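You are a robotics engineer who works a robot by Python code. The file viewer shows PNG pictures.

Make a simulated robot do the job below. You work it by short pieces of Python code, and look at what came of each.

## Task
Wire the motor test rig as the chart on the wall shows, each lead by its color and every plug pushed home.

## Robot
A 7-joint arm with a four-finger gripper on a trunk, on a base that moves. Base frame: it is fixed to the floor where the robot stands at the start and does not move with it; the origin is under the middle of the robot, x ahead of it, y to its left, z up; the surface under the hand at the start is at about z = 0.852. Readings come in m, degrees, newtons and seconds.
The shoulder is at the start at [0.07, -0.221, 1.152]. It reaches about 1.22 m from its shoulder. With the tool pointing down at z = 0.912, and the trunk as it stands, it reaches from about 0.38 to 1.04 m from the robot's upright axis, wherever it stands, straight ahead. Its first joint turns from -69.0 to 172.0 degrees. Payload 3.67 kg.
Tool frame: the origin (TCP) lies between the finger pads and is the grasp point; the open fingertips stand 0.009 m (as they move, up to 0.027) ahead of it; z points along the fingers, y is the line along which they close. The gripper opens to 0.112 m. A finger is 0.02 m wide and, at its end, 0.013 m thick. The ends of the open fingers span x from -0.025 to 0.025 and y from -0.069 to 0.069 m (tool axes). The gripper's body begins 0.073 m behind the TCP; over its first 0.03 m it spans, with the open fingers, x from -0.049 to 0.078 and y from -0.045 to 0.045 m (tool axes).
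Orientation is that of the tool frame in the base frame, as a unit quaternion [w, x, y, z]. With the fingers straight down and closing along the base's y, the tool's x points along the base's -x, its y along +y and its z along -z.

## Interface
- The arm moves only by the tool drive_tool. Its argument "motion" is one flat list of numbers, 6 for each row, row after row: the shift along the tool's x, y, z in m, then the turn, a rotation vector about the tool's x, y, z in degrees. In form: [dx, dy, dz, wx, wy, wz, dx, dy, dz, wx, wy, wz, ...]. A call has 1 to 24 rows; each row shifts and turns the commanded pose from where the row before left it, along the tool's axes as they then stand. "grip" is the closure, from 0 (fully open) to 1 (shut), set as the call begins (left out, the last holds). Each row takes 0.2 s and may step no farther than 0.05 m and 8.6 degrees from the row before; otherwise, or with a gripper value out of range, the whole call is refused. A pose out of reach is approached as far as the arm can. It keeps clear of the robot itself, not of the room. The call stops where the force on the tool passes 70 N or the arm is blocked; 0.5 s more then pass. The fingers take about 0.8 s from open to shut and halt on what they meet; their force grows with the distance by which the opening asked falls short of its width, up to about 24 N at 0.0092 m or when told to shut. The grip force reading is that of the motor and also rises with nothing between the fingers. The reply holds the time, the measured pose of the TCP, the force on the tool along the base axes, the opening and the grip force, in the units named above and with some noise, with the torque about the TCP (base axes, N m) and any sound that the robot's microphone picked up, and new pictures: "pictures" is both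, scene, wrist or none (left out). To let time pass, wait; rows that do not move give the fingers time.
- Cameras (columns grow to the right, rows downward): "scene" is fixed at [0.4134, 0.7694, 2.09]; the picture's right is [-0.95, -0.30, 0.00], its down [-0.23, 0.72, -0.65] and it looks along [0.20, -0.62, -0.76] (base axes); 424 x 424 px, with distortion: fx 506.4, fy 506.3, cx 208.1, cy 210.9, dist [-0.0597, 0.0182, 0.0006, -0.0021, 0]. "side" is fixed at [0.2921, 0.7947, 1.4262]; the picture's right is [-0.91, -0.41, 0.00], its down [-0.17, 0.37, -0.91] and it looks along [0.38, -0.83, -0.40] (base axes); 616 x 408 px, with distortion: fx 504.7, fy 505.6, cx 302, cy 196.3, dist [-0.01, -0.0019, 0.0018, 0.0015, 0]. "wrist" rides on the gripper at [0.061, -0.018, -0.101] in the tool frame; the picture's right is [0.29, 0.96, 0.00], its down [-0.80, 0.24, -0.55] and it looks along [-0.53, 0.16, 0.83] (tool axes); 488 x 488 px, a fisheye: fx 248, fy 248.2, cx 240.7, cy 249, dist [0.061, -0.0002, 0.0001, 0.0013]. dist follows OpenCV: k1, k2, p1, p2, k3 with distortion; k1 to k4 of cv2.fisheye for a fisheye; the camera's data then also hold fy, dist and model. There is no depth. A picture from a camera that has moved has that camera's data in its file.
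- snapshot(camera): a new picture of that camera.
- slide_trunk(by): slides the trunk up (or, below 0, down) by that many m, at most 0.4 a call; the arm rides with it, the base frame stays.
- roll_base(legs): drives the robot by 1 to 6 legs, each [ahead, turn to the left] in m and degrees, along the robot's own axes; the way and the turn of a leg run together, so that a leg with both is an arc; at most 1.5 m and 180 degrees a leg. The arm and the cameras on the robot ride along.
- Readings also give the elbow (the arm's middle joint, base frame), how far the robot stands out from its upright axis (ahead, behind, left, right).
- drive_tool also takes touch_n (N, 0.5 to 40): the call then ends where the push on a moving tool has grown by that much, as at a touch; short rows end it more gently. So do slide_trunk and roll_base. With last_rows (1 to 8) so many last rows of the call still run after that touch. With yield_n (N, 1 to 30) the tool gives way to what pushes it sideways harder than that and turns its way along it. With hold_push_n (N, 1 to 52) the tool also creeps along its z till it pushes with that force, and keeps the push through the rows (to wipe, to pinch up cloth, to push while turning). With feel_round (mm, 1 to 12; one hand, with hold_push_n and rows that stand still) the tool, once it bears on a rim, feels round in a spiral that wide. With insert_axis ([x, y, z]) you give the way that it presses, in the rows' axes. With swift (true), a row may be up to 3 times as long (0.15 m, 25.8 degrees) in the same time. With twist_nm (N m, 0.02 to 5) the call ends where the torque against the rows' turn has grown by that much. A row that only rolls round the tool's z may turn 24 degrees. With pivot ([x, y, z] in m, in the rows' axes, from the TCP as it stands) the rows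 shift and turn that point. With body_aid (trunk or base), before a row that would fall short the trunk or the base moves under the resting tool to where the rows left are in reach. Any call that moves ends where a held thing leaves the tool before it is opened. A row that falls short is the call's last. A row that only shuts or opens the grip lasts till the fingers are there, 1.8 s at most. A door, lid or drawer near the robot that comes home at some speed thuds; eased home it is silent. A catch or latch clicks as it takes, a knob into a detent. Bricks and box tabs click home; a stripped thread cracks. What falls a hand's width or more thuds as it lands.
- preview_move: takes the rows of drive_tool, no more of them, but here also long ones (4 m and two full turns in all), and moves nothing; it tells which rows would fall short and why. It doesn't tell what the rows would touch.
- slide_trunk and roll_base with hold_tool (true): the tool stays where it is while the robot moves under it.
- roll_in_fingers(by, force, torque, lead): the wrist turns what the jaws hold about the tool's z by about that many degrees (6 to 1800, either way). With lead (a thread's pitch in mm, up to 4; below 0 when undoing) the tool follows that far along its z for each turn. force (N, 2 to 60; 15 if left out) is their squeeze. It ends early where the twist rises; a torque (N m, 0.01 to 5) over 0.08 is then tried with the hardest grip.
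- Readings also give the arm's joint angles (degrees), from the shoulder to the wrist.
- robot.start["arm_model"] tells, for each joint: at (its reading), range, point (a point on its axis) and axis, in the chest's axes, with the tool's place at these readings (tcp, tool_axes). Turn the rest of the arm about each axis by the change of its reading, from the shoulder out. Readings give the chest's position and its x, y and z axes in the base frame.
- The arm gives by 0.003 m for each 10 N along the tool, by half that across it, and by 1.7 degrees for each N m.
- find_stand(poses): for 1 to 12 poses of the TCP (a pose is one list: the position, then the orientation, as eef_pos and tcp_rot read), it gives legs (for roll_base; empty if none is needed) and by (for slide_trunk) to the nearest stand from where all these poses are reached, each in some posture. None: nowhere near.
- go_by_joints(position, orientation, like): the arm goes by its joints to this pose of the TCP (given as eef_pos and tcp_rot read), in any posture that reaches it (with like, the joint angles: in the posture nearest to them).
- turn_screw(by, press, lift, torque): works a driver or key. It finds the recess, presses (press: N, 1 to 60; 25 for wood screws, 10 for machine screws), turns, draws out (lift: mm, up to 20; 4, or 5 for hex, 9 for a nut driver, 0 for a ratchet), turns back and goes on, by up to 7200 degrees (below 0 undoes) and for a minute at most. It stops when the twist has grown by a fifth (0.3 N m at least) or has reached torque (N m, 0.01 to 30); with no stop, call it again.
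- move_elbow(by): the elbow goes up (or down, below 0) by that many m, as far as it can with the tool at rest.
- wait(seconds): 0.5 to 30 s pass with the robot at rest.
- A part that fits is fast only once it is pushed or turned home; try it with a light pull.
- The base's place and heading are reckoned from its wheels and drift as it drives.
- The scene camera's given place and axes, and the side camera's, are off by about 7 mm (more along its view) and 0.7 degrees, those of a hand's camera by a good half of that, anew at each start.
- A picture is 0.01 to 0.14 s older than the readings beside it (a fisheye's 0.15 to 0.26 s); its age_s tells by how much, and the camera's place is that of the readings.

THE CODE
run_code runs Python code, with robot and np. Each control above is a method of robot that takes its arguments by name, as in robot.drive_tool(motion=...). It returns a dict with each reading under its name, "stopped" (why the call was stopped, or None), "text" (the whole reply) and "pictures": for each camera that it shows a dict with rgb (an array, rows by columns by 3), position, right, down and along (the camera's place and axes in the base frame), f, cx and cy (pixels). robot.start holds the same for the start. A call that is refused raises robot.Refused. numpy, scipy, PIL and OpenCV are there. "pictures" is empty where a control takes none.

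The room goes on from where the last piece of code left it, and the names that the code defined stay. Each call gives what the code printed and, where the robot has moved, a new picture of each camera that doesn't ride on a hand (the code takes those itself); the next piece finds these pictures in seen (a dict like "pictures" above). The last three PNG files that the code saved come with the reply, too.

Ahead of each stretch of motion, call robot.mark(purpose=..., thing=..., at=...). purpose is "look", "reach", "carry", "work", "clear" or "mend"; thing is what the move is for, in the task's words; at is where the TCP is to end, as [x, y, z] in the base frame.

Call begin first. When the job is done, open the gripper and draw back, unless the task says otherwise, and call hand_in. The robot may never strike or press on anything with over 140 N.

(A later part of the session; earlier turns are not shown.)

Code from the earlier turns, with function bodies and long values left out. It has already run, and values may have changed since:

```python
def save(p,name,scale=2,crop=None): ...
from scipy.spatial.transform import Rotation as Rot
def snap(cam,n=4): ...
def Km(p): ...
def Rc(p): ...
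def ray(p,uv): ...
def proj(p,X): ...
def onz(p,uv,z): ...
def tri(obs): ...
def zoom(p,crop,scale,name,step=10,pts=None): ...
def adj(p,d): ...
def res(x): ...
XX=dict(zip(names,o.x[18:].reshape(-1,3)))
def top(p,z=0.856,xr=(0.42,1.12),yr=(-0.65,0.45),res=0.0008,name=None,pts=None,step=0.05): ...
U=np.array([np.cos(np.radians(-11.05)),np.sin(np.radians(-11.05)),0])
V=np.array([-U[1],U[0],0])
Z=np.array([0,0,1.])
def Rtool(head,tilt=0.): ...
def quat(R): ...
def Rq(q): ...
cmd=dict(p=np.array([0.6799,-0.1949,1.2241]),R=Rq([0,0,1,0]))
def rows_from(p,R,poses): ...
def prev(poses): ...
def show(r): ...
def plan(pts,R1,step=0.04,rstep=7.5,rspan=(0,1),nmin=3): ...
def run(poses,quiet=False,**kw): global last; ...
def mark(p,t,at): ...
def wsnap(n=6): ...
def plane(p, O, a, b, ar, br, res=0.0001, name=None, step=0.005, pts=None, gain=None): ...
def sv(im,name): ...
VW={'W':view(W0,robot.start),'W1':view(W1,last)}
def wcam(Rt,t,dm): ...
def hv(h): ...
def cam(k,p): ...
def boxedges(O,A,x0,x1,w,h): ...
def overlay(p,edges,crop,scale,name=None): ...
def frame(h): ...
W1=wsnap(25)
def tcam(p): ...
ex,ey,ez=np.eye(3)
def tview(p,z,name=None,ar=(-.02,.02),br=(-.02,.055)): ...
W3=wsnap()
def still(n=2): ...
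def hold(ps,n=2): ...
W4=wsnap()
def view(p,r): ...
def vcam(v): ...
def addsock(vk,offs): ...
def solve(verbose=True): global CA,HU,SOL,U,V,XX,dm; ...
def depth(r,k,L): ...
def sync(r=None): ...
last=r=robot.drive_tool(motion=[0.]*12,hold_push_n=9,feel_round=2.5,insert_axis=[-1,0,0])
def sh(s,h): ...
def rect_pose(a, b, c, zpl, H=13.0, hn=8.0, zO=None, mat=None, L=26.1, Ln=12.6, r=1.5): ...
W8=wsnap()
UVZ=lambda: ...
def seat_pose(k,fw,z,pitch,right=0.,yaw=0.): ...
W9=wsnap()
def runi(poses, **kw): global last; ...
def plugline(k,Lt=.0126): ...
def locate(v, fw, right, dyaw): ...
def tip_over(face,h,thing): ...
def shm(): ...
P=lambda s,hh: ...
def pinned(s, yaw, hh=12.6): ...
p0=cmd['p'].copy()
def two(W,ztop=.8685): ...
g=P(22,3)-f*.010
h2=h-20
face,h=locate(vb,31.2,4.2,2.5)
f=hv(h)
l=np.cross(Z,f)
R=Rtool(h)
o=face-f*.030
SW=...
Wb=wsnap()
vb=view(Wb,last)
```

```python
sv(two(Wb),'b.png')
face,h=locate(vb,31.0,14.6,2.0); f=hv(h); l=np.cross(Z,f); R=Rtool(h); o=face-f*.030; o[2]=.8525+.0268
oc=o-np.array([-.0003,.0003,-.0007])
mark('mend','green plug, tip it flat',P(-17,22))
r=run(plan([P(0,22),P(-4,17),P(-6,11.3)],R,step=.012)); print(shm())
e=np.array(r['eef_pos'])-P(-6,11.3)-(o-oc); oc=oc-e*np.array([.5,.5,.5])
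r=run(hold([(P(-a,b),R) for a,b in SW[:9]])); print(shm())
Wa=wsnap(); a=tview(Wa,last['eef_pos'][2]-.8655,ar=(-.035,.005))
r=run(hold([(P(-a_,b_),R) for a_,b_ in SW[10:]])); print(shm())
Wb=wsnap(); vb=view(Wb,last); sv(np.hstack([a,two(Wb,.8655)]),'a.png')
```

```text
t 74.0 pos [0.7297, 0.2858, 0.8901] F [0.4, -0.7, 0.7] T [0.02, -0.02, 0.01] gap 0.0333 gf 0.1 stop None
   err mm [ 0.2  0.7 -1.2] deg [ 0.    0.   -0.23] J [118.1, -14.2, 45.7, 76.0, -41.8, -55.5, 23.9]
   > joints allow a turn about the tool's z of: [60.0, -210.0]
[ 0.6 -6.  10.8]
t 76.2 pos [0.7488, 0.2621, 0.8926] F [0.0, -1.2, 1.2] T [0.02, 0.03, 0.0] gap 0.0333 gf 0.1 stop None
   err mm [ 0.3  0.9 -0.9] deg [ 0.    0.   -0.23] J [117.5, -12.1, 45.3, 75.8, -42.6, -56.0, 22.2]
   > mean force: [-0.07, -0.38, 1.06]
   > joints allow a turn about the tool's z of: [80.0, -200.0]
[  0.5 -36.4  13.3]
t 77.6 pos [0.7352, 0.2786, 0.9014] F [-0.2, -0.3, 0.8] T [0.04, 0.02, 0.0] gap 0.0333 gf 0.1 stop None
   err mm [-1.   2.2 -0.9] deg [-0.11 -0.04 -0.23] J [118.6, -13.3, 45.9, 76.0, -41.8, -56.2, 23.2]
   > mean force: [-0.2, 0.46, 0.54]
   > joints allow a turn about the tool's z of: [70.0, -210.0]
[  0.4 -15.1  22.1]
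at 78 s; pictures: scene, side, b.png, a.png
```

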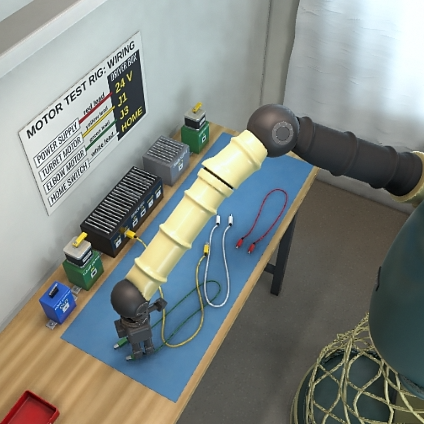

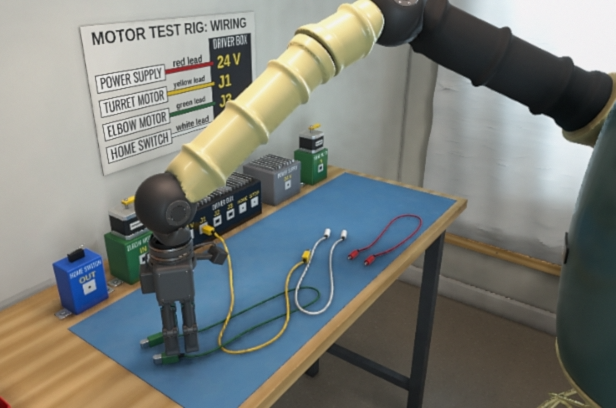

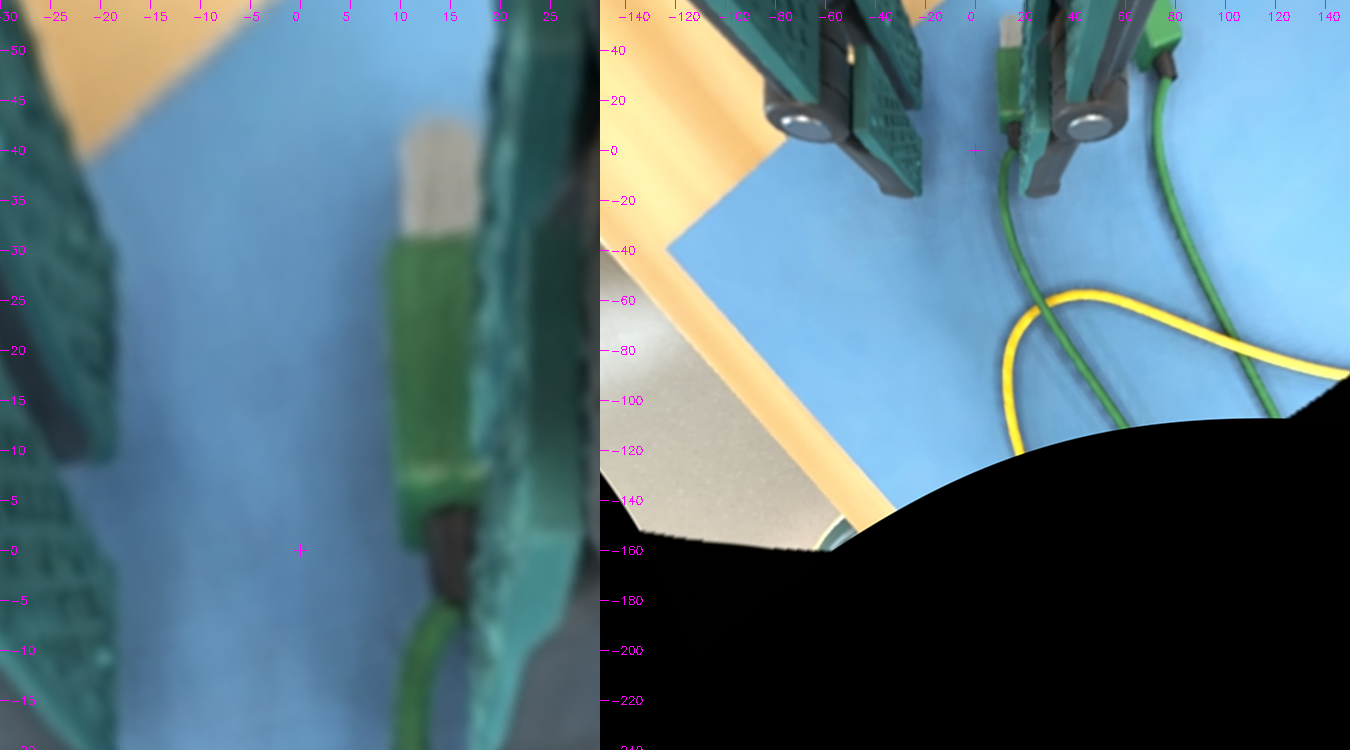

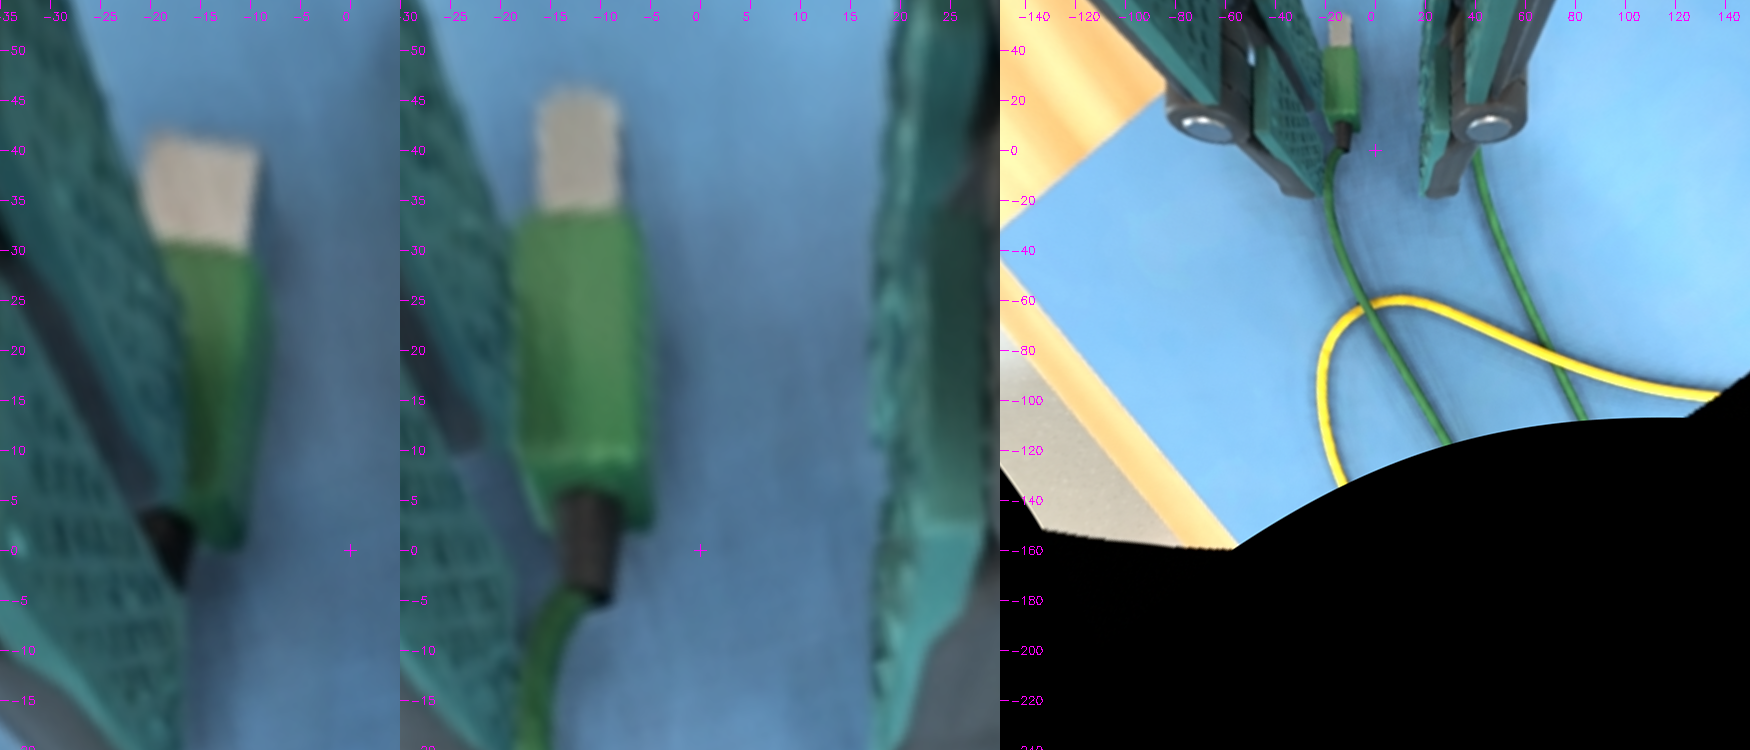

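```python
ct=wcam(np.eye(3),np.zeros(3),dm)
def onx(uv,x): d=ray(ct,uv)[0]; return (ct['position']+d*(x-ct['position'][0])/d[0])*1000
print('gap33',onx((210.3,174.5),.0248),onx((273.3,192.2),.0248))
sv(np.hstack([plane(tcam(W),np.array([.025,0,0]),-ey,-ez,(-.035,.035),(-.033,.02),res=.0001) for W in(W1,W8)]),'a.png')
sv(np.hstack([plane(tcam(W),np.array([.025,0,0]),-ey,-ez,(-.035,.035),(-.033,.02),res=.0001) for W in(W3,W9)]),'b.png')
c4=cam('W4',W4); zoom(W4,(330,290,488,470),6,'c.png')
```

```text
gap33 [ 24.8    -17.2693  26.5515] [24.8    17.4173 26.7237]
at 78 s; pictures: a.png, b.png, c.png
```

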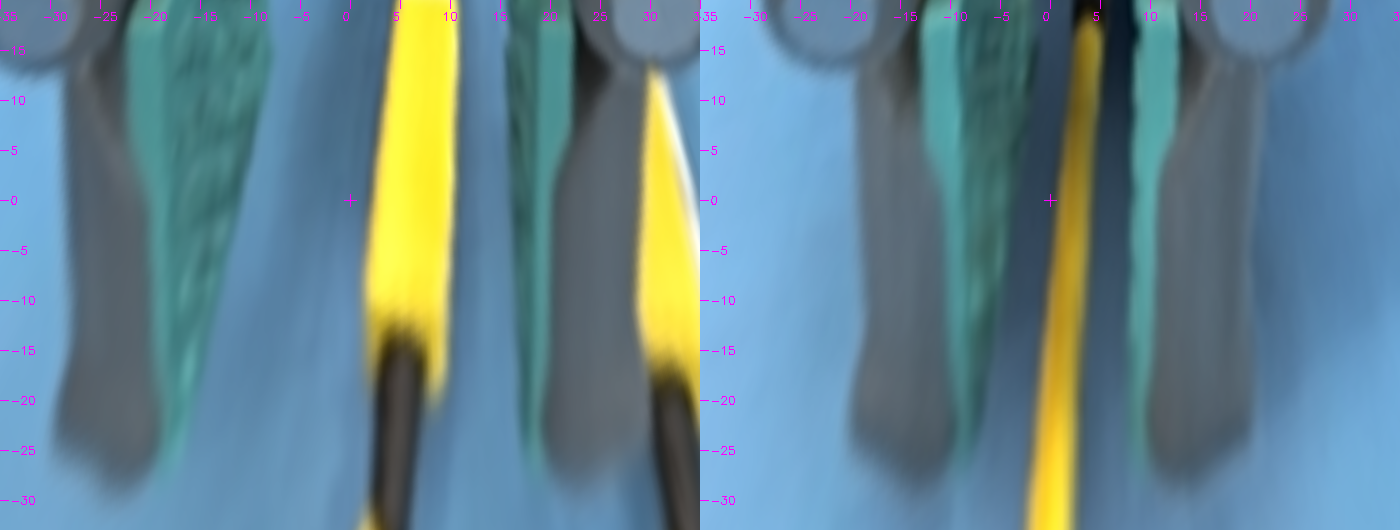

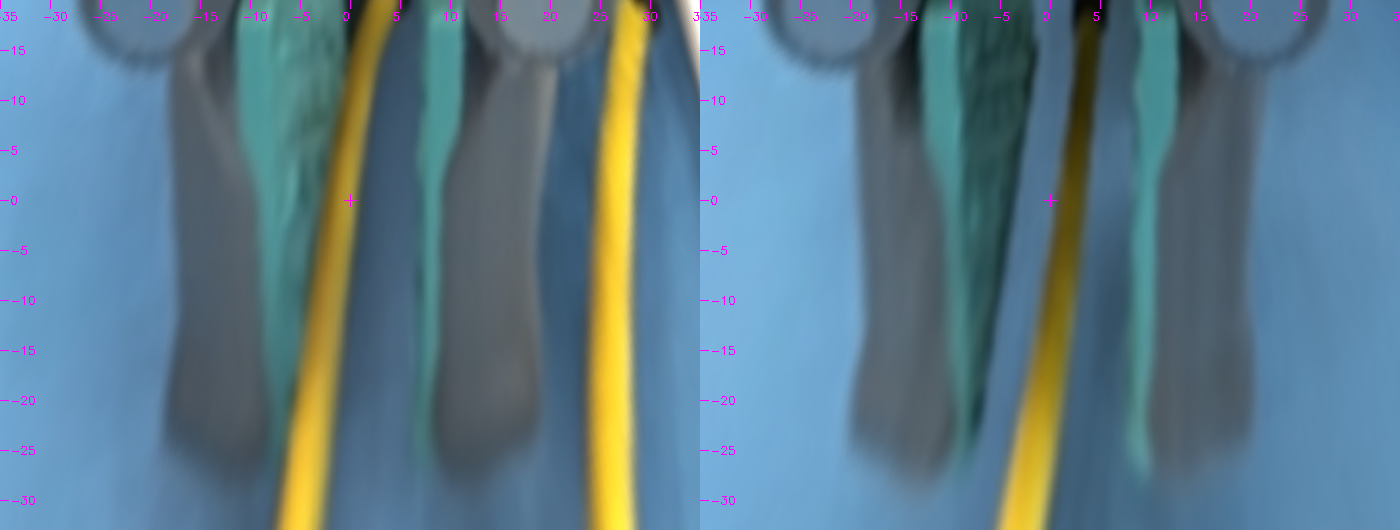

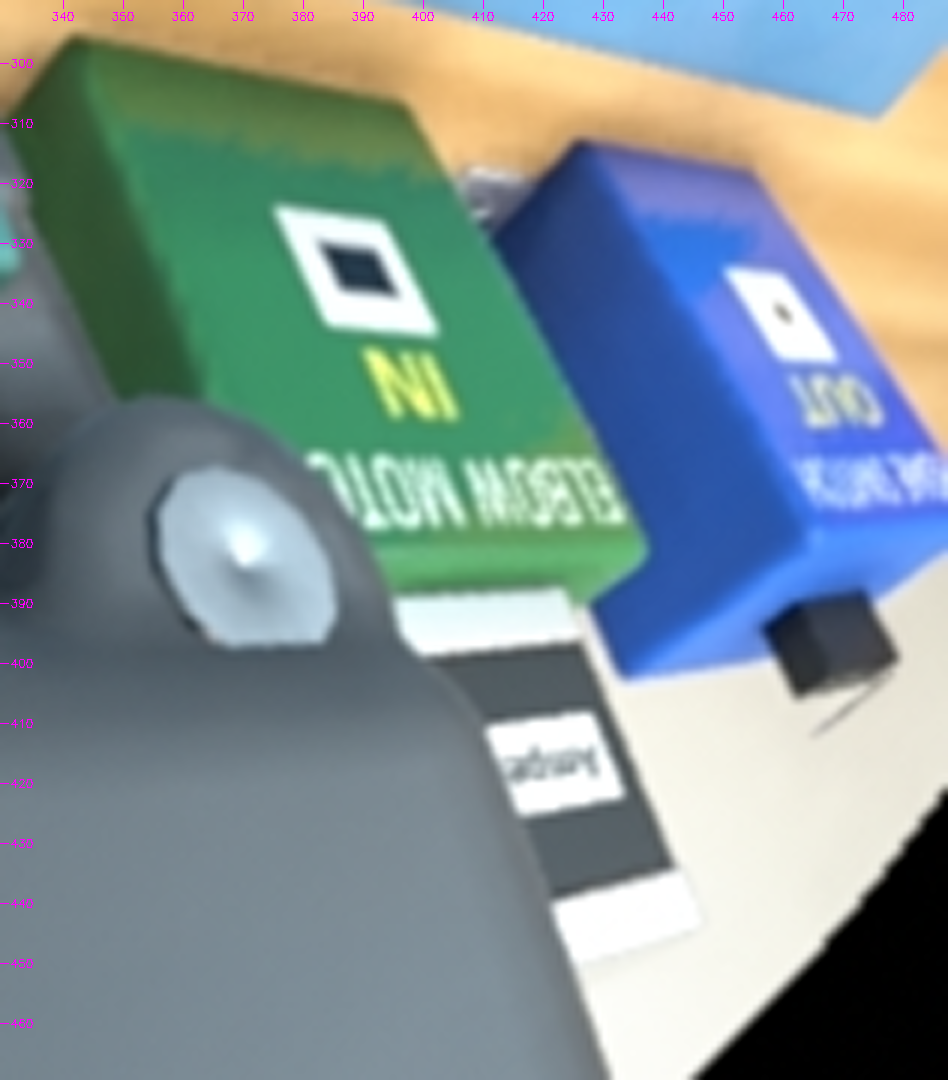

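```python
face,h=locate(vb,32.2,-11.8,1.5); f=hv(h); l=np.cross(Z,f); R=Rtool(h); o=face-f*.030; o[2]=.8525+.0268
oc=o-np.array([-.0003,.001,-.0009])
GT=18.
def Pc(cx,hh): return P(6.5-(cx+13+GT/2),hh)
BK=[(12.5,7.7),(9.5,10.3),(6,13),(2.5,14.8),(-1,15.8),(-6,16.2),(-10.5,15.4),(-14.5,14),(-17.5,13.2),(-22,13.1)]
mark('mend','green plug, roll it flat and trap it',Pc(-22,13.1))
r=run(plan([P(-26,23),Pc(16.5,17),Pc(16,7.5)],R,step=.012),grip=0.84); print(shm())
e=np.array(r['eef_pos'])-Pc(16,7.5)-(o-oc); oc=oc-e*.5
r=run(hold([(Pc(*a),R) for a in BK])); print(shm())
Wb=wsnap(); vb=view(Wb,last); sv(two(Wb,.8655),'a.png')
```

```text
t 78.7 pos [0.7509, 0.2639, 0.8865] F [-2.4, -0.7, 2.4] T [-0.01, -0.02, 0.02] gap 0.018 gf 0.1 stop None
   err mm [-0.2  0.9 -1.2] deg [0.   0.   0.08] J [116.7, -12.3, 45.4, 75.1, -43.1, -56.1, 20.7]
   > joints allow a turn about the tool's z of: [80.0, -200.0]
[  0.  -31.6   7.2]
t 81.2 pos [0.7259, 0.2917, 0.8933] F [0.0, -0.1, 0.6] T [0.01, 0.0, 0.01] gap 0.018 gf 0.1 stop None
   err mm [-0.5 -0.2 -0.2] deg [-0.04  0.11  0.08] J [118.1, -14.6, 46.2, 75.8, -42.0, -55.8, 22.9]
   > mean force: [-0.36, 0.01, 0.35]
   > joints allow a turn about the tool's z of: [60.0, -200.0]
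[-1.   5.8 14. ]
at 81 s; pictures: scene, side, a.png
```

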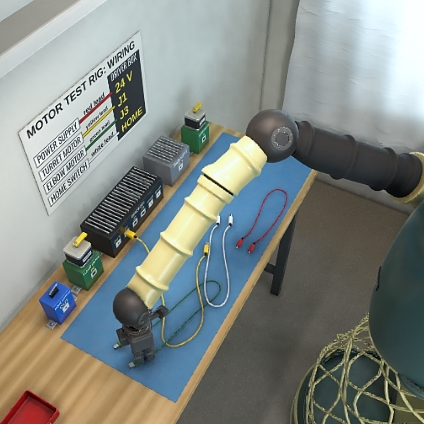

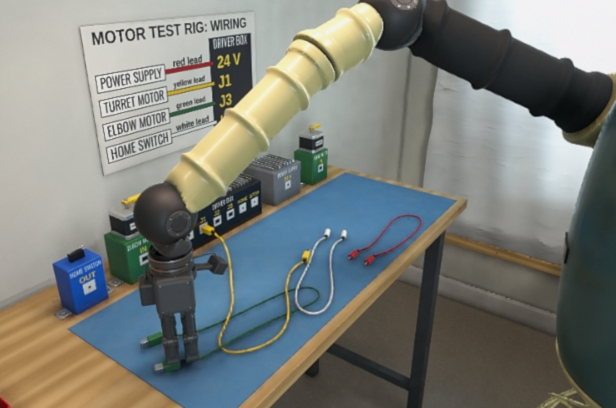

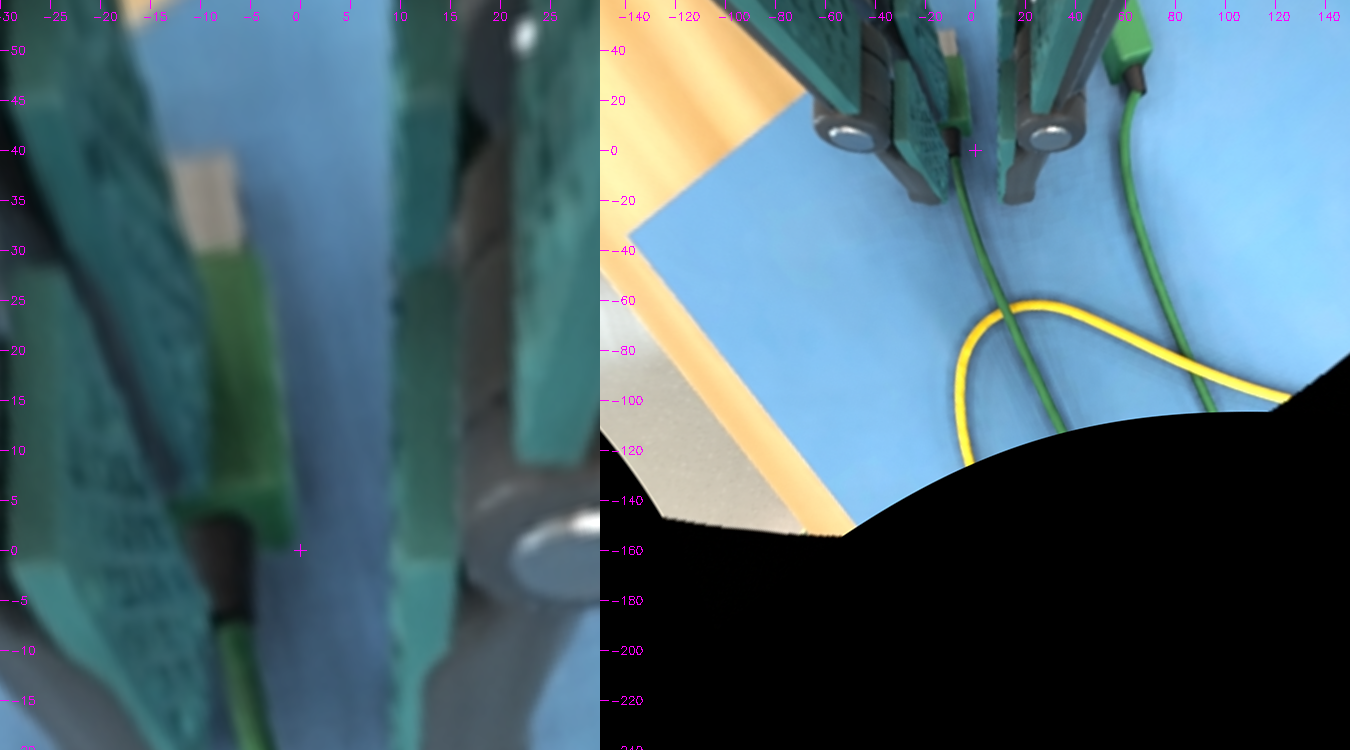

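```python
def trap(v,right,dyaw,fwd=30.5,tilt=0.):
    # right: centre of the flat plug at 16 mm ahead of the TCP; returns the poses
    Rv=v['R']; f0=-Rv[:,0]; h0=np.degrees(np.arctan2(f0[1],f0[0])); c=v['t']+Rv@np.array([-16,-right,26.8])/1000; c[2]=.8525
    c=c-(np.array(last['eef_pos'])-cmd['p'])*.6+hv(h0)*(fwd-30.5)/1000
    f1=hv(h0+dyaw); r1=-np.cross(Z,f1); out=[]
    for side,x,hh,lam,k,kt in[(1,-1,13.6,6,.35,0),(1,-3.5,13.4,12,.7,0),(1,-6,13.3,16,1,0),(1,-8.5,13.2,16,1,0),(1,-10.5,13,16,1,0),(-1,7,6.7,11,1,.3),(-1,7,4.8,5,1,.7),(-1,7.3,3+tilt*.55,0,1,1)]:
        hh0=h0+dyaw*k; Rr=Rot.from_rotvec(hv(hh0)*np.radians(lam)).as_matrix()@Rtool(hh0,tilt*kt)
        out.append((c+r1*x/1000+Z*hh/1000-Rr@np.array([-16,side*GT/2,26.8])/1000,Rr))
    return out
ps=trap(vb,-10.6,5.5)
print(robot.preview_move(motion=rows_from(cmd['p'],cmd['R'],ps))['text'])
r=run(hold(ps),touch_n=9)
Wb=wsnap(); vb=view(Wb,last); sv(two(Wb,.8655),'a.png')
```

```text
every row is in reach
t 83.5 pos [0.7193, 0.2985, 0.8888] F [-1.9, -0.5, 3.6] T [0.03, -0.01, 0.06] gap 0.0186 gf 0.3 stop stopped in row 8: the force on the tool changed by as much as was asked; the commanded pose now lies on the row's line, as far along as the tool got
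   err mm [-0.  -1.2  6.4] deg [ 5.74  5.55 -0.07] J [114.3, -10.8, 50.2, 75.2, -40.6, -56.2, 14.7]
   > joints allow a turn about the tool's z of: [90.0, -200.0]
   > stopped in row 8: the force on the tool changed by as much as was asked; the commanded pose now lies on the row's line, as far along as the tool got
at 84 s; pictures: scene, side, a.png
```

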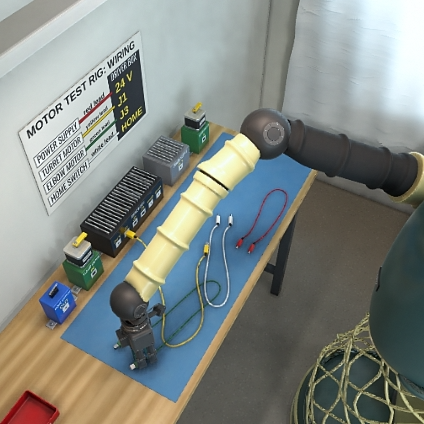

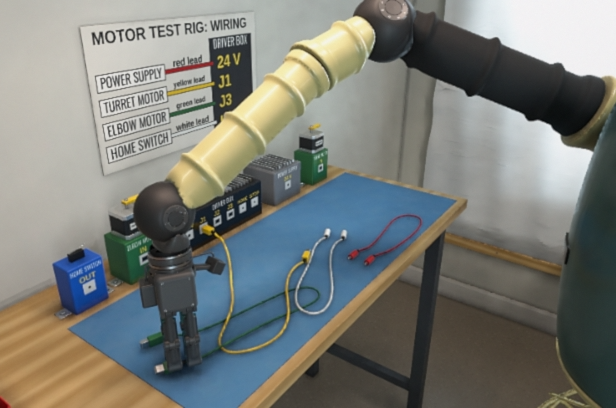

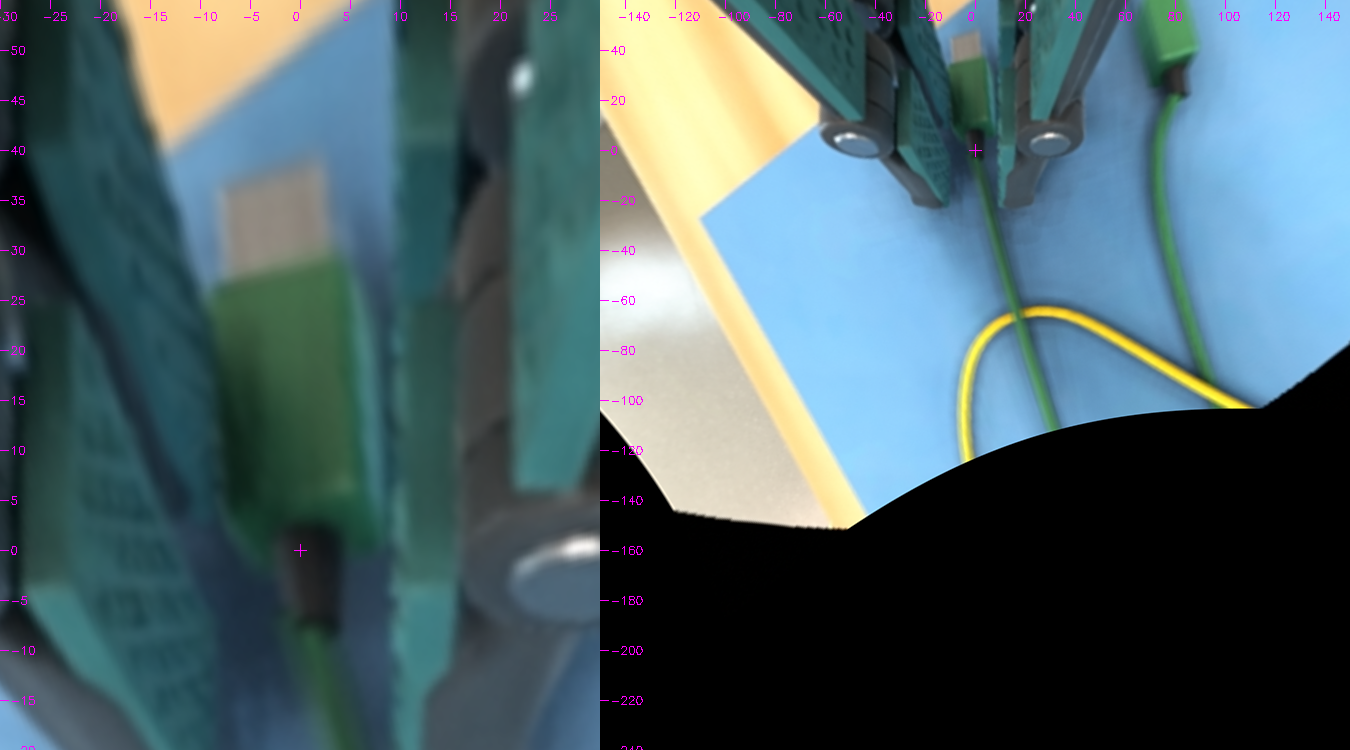

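```python
Rv=vb['R']; f0=-Rv[:,0]; h0=np.degrees(np.arctan2(f0[1],f0[0])); c=vb['t']+Rv@np.array([-16,.7,30])/1000; c[2]=.8525
print(h0,np.degrees(np.arcsin(Rv[2,1])))
f1=hv(h0+4); r1=-np.cross(Z,f1); ps=[]
for x,hh,lam,dy in[(8.5,8.5,7,2),(8.3,7.2,5,4),(8.3,5.2,2.5,4),(8.5,3.2,0,4)]:
    Rr=Rot.from_rotvec(hv(h0+dy)*np.radians(lam)).as_matrix()@Rtool(h0+dy)
    ps.append((c+r1*x/1000+Z*hh/1000-Rr@np.array([-16,-11.2,26.8])/1000,Rr))
r=run(hold(ps),touch_n=9,grip=0.80)
Wb=wsnap(); vb=view(Wb,last); sv(two(Wb,.8655),'a.png')
```

```text
45.853866699360054 7.913965832497311
t 85.5 pos [0.717, 0.3021, 0.8827] F [0.5, -0.6, -0.7] T [0.02, 0.0, -0.02] gap 0.0222 gf 0.0 stop None
   err mm [ 2.2 -0.8  0.2] deg [-0.46 -0.09 -0.16] J [116.9, -15.2, 47.2, 75.8, -44.2, -56.0, 15.7]
   > mean force: [0.19, -0.1, -0.27]
   > joints allow a turn about the tool's z of: [60.0, -200.0]
at 86 s; pictures: scene, side, a.png
```

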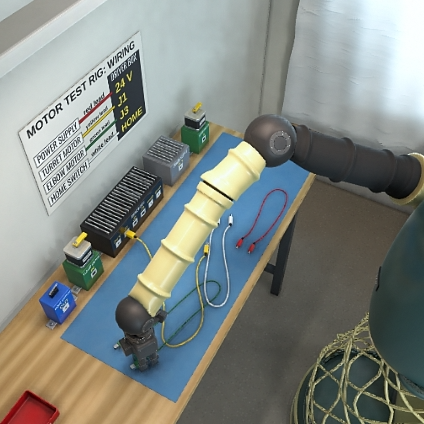

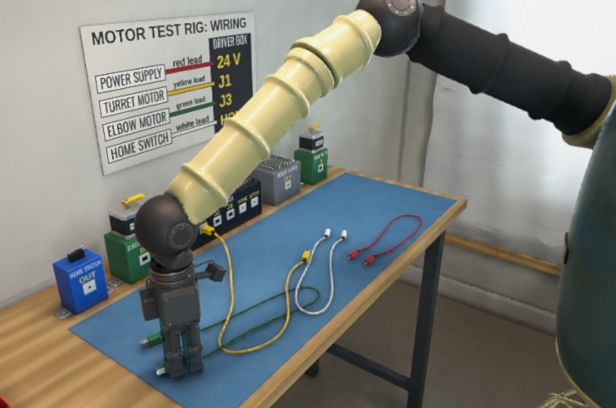

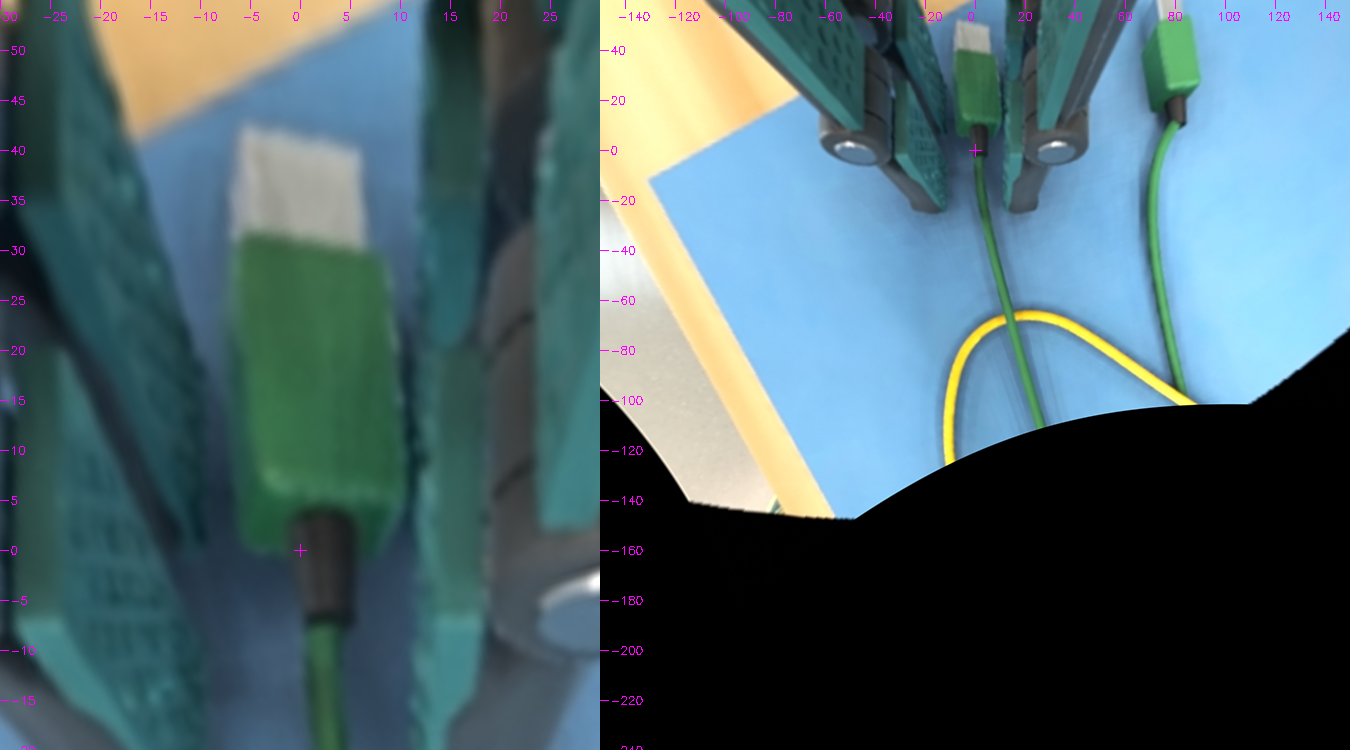

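```python
mark('reach','green plug, now flat',cmd['p'])
r=run(still(1),grip=1.0); r=run(still(2))
Wb=wsnap(); vb=view(Wb,last); sv(np.hstack([tview(Wb,.017,ar=(-.03,.03)),tview(W8,.017,ar=(-.03,.03))]),'a.png')
```

```text
t 86.2 pos [0.7171, 0.3021, 0.8826] F [0.6, 1.0, 0.3] T [0.0, -0.01, 0.0] gap 0.0167 gf 23.8 stop None
   err mm [ 2.3 -0.8  0.1] deg [-0.46 -0.09 -0.16] J [116.9, -15.2, 47.2, 75.7, -44.2, -56.1, 15.7]
   > mean force: [0.39, -0.07, 0.07]
   > joints allow a turn about the tool's z of: [60.0, -200.0]
t 86.6 pos [0.717, 0.3021, 0.8826] F [-0.3, -0.4, -0.9] T [-0.04, 0.01, -0.02] gap 0.0167 gf 24.5 stop None
   err mm [ 2.2 -0.8  0.1] deg [-0.46 -0.09 -0.16] J [116.9, -15.2, 47.2, 75.7, -44.2, -56.1, 15.7]
   > mean force: [0.28, 0.1, 0.06]
   > joints allow a turn about the tool's z of: [60.0, -200.0]
at 87 s; pictures: scene, side, a.png
```

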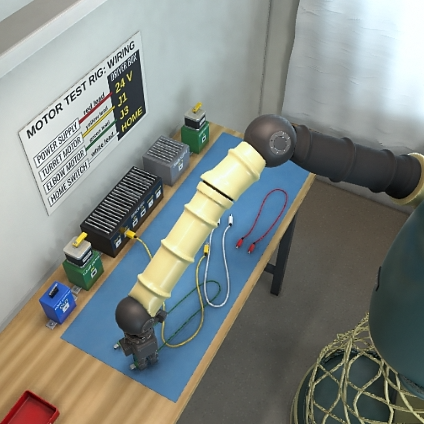

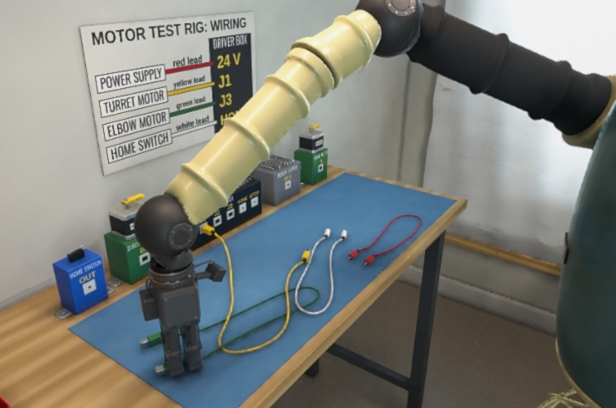

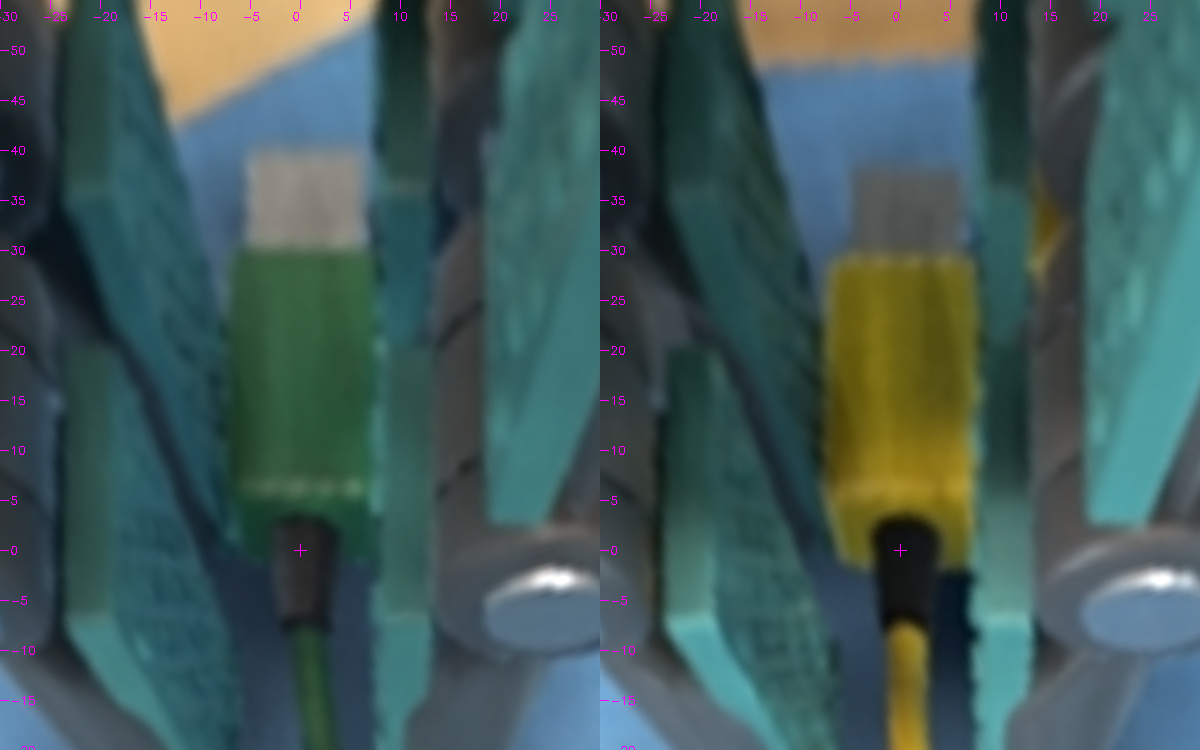

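```python
gp,e=rect_pose(39.8,30.1,-1.2,17,mat=29.7); print(gp,e)
seat,Rs=seat_pose('J3',*gp,right=.4)
mark('carry','green lead into J3',seat)
p0=cmd['p'].copy()
ps=plan([p0+[.008,-.005,.035],[.765,.19,.955],[.80,.02,.955],seat-U*.055+V*.02+Z*.015,seat-U*.021],Rs,step=.032,rspan=(.03,.55))
print(len(ps),robot.preview_move(motion=rows_from(cmd['p'],cmd['R'],ps[:24]))['text'])
r=run(hold(ps))
def presnap(key,ks,zpl=.017):
    W=wsnap(); VW[key]=view(W,last); c=vcam(VW[key])
    ims=[plane(c,XX[k],-V,Z,(-.02,.02),(-.02,.02)) for k in ks]
    sv(np.hstack([tview(W,zpl,ar=(-.02,.02),br=(-.02,.06))]+[np.vstack(ims[i:i+2]) for i in range(0,len(ims),2)]),'a.png'); return W
W9=presnap('WJ3',('J3','J2','ESTOP','psu'))
```

```text
[30.4  23.41 -5.31] [-0.04  0.15 -0.11  0.04]
20 every row is in reach
t 91.4 pos [0.8424, -0.1164, 0.9162] F [0.0, 0.3, -0.9] T [0.02, 0.0, 0.03] gap 0.016 gf 23.5 stop None
   err mm [1.7 0.2 0.8] deg [-0.51  0.06 -0.08] J [128.1, 9.3, 23.3, 89.9, -39.6, -43.6, 47.9]
   > mean force: [0.0, 0.4, -0.44]
   > joints allow a turn about the tool's z of: [170.0, -230.0]
at 91 s; pictures: scene, side, a.png
```

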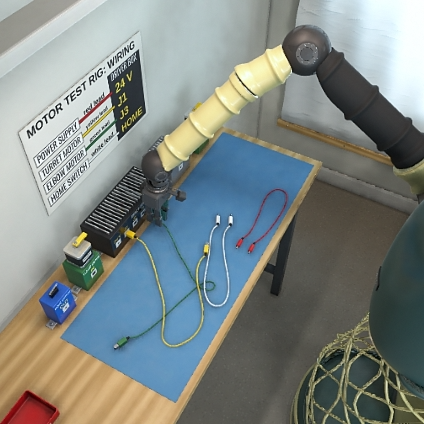

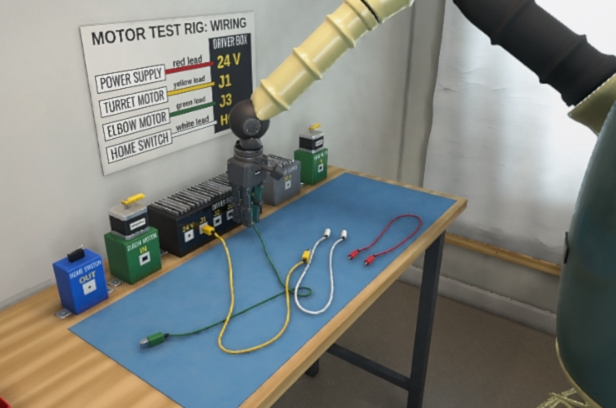

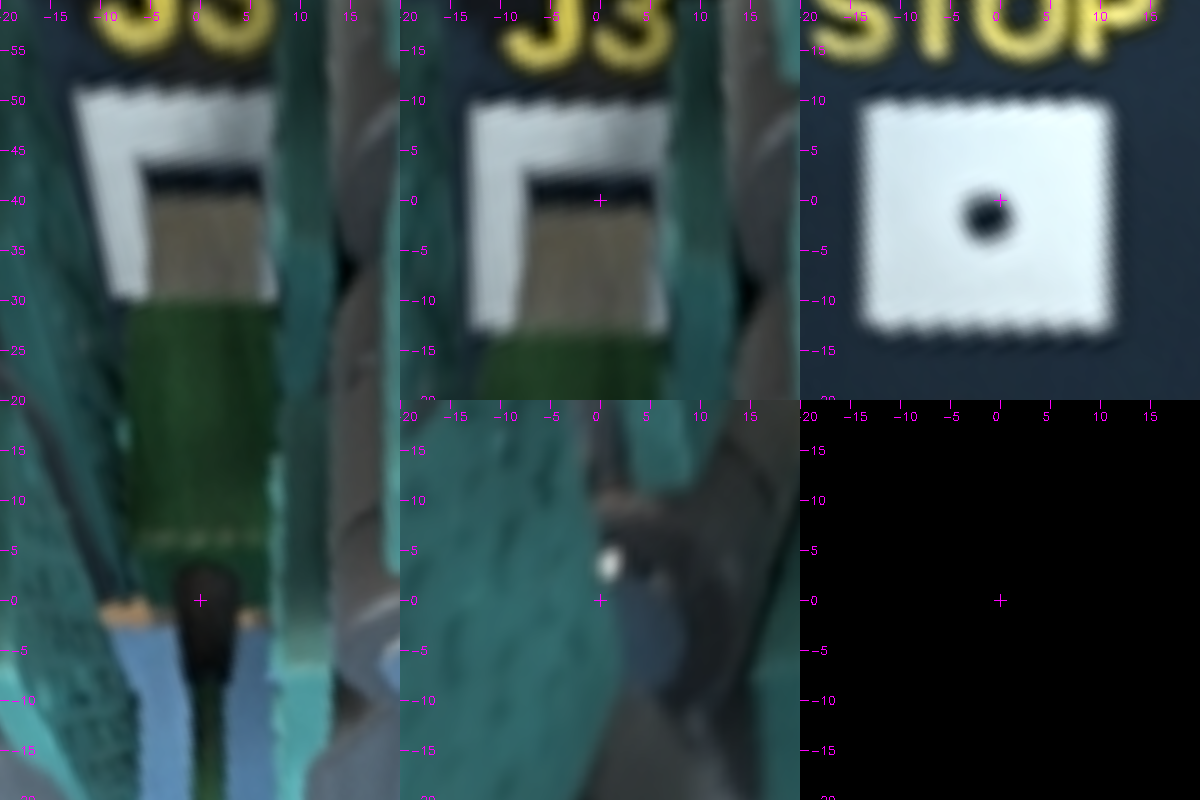

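```python
v=VW['WJ3']; print(v['pa'],v['pb'],v['dR'])
gp2,e=rect_pose(40.1,30.0,-1.6,17,zO=22.9); print(gp2,e)
def aim(k,gp,right,off,v,yaw=0.):
    # commanded seat pose: socket as seen from view v, less the present tracking error
    global seat,Rs,seatc
    seat,Rs=seat_pose(k,*gp,right=right,yaw=yaw); seat=seat-V*off[0]/1000+Z*off[1]/1000
    e=v['t']-cmd['p']; seatc=seat-e*.7; print('track err uvz',(e@UVZ()*1000).round(1))
aim('J3',gp2,.2,(-.8,-1.6),v)
mark('work','green plug into J3',seat)
r=runi([(seatc-U*d,Rs) for d in [.017,.015,.0135,.012,.0105,.009,.0075,.006,.0045,.003,.0015,0,-.001,-.002,-.003,-.004]],touch_n=17)
W5=wsnap(); sv(np.hstack([tview(W5,.017),zoom(W5,(150,190,300,340),5,None)]),'a.png')
```

```text
[ 0.8426 -0.1174  0.9157] [ 0.8424 -0.1164  0.9162] [-0.1352 -0.1659 -0.0762]
[30.04 22.94 -3.66] [-0.02  0.11 -0.08  0.03]
track err uvz [1.7 0.3 0.7]
t 94.8 pos [0.8615, -0.1199, 0.9153] F [-15.4, 2.9, 1.6] T [0.08, 0.33, 0.02] gap 0.016 gf 24.2 stop None
   err mm [-3.6  1.1  1.6] deg [-0.26  0.69 -0.05] J [125.3, 10.0, 24.7, 84.7, -37.5, -48.1, 44.3]
   > joints allow a turn about the tool's z of: [170.0, -230.0]
   > heard: snap
   vs seat uvz mm [-0.9  0.2  1.1] F uvz [-15.7  -0.1   1.6]
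at 95 s; pictures: scene, side, a.png
```

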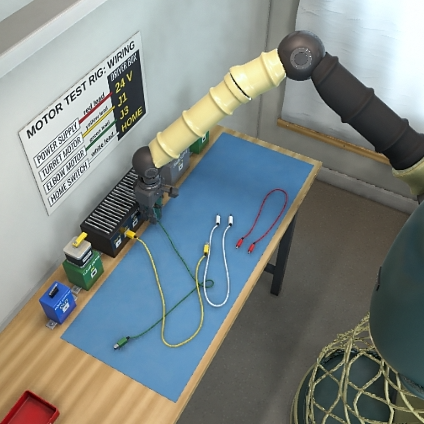

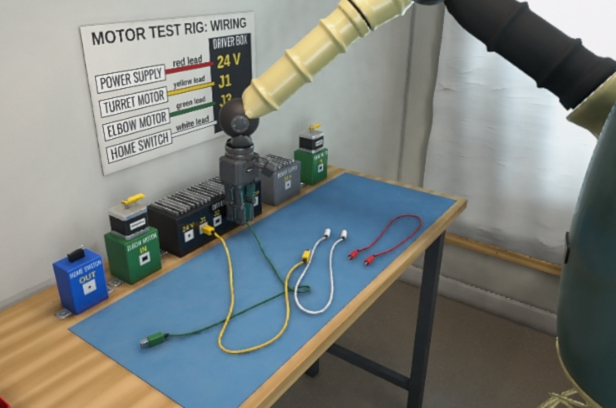

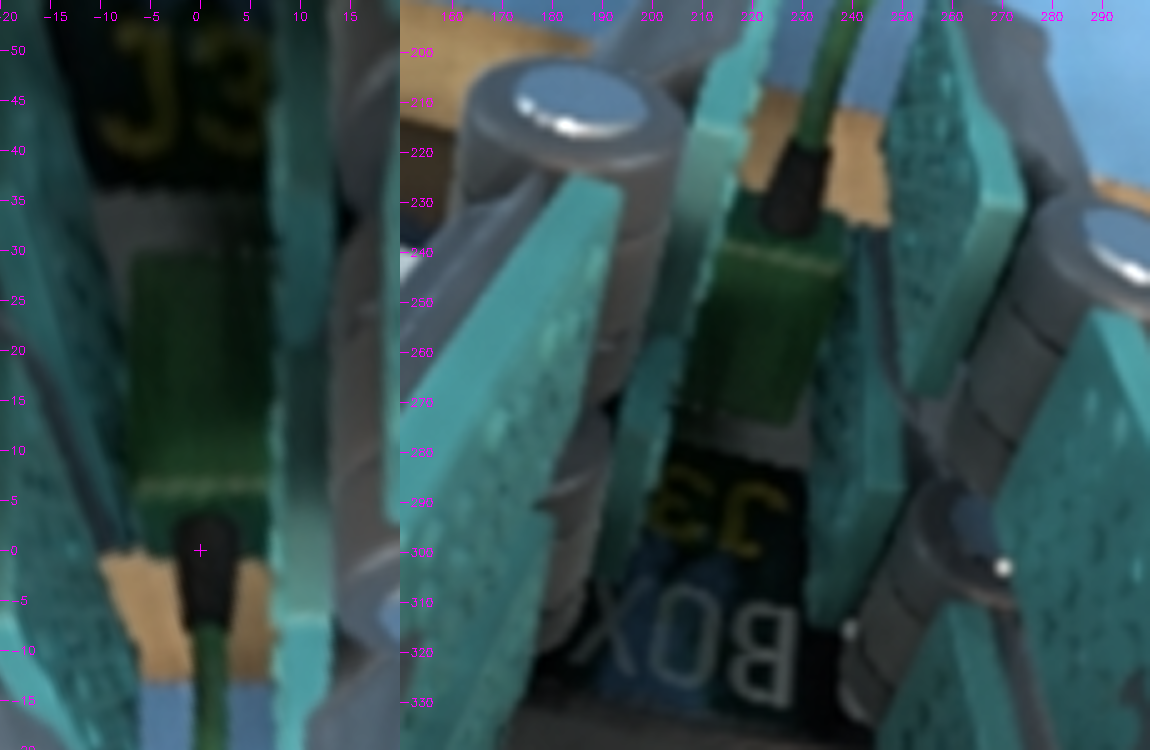

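```python
def pull():
    return runi(hold([(seatc+U*.001,Rs),(seatc-U*.0012,Rs),(seatc-U*.0022,Rs)]))
r=pull()
def tops(xr,yr,z=.86,res=.0004,step=.02):
    global Dn,Sn
    Dn=snap('side',10); Sn=snap('scene',10)
    return [top(cam(k,p),z=z,xr=xr,yr=yr,res=res,step=step) for k,p in(('S',Sn),('D',Dn))]
a,b=tops((.70,.86),(.17,.35),res=.00025); sv(np.hstack([a,b]),'a.png')
sv(top(cam('S',Sn)),'b.png'); zoom(Dn,(200,240,360,370),8,'c.png')
```

```text
t 95.9 pos [0.8612, -0.12, 0.9149] F [2.4, 3.1, -0.2] T [0.03, 0.01, 0.08] gap 0.016 gf 24.1 stop None
   err mm [ 2.2 -0.2  1.2] deg [-0.33  0.01 -0.05] J [125.6, 10.3, 24.9, 85.4, -38.6, -47.3, 45.2]
   > mean force: [1.77, 2.05, 0.33]
   > joints allow a turn about the tool's z of: [170.0, -230.0]
   vs seat uvz mm [-1.2  0.   0.7] F uvz [ 1.8  3.5 -0.2]
at 96 s; pictures: scene, side, a.png, b.png, c.png
```

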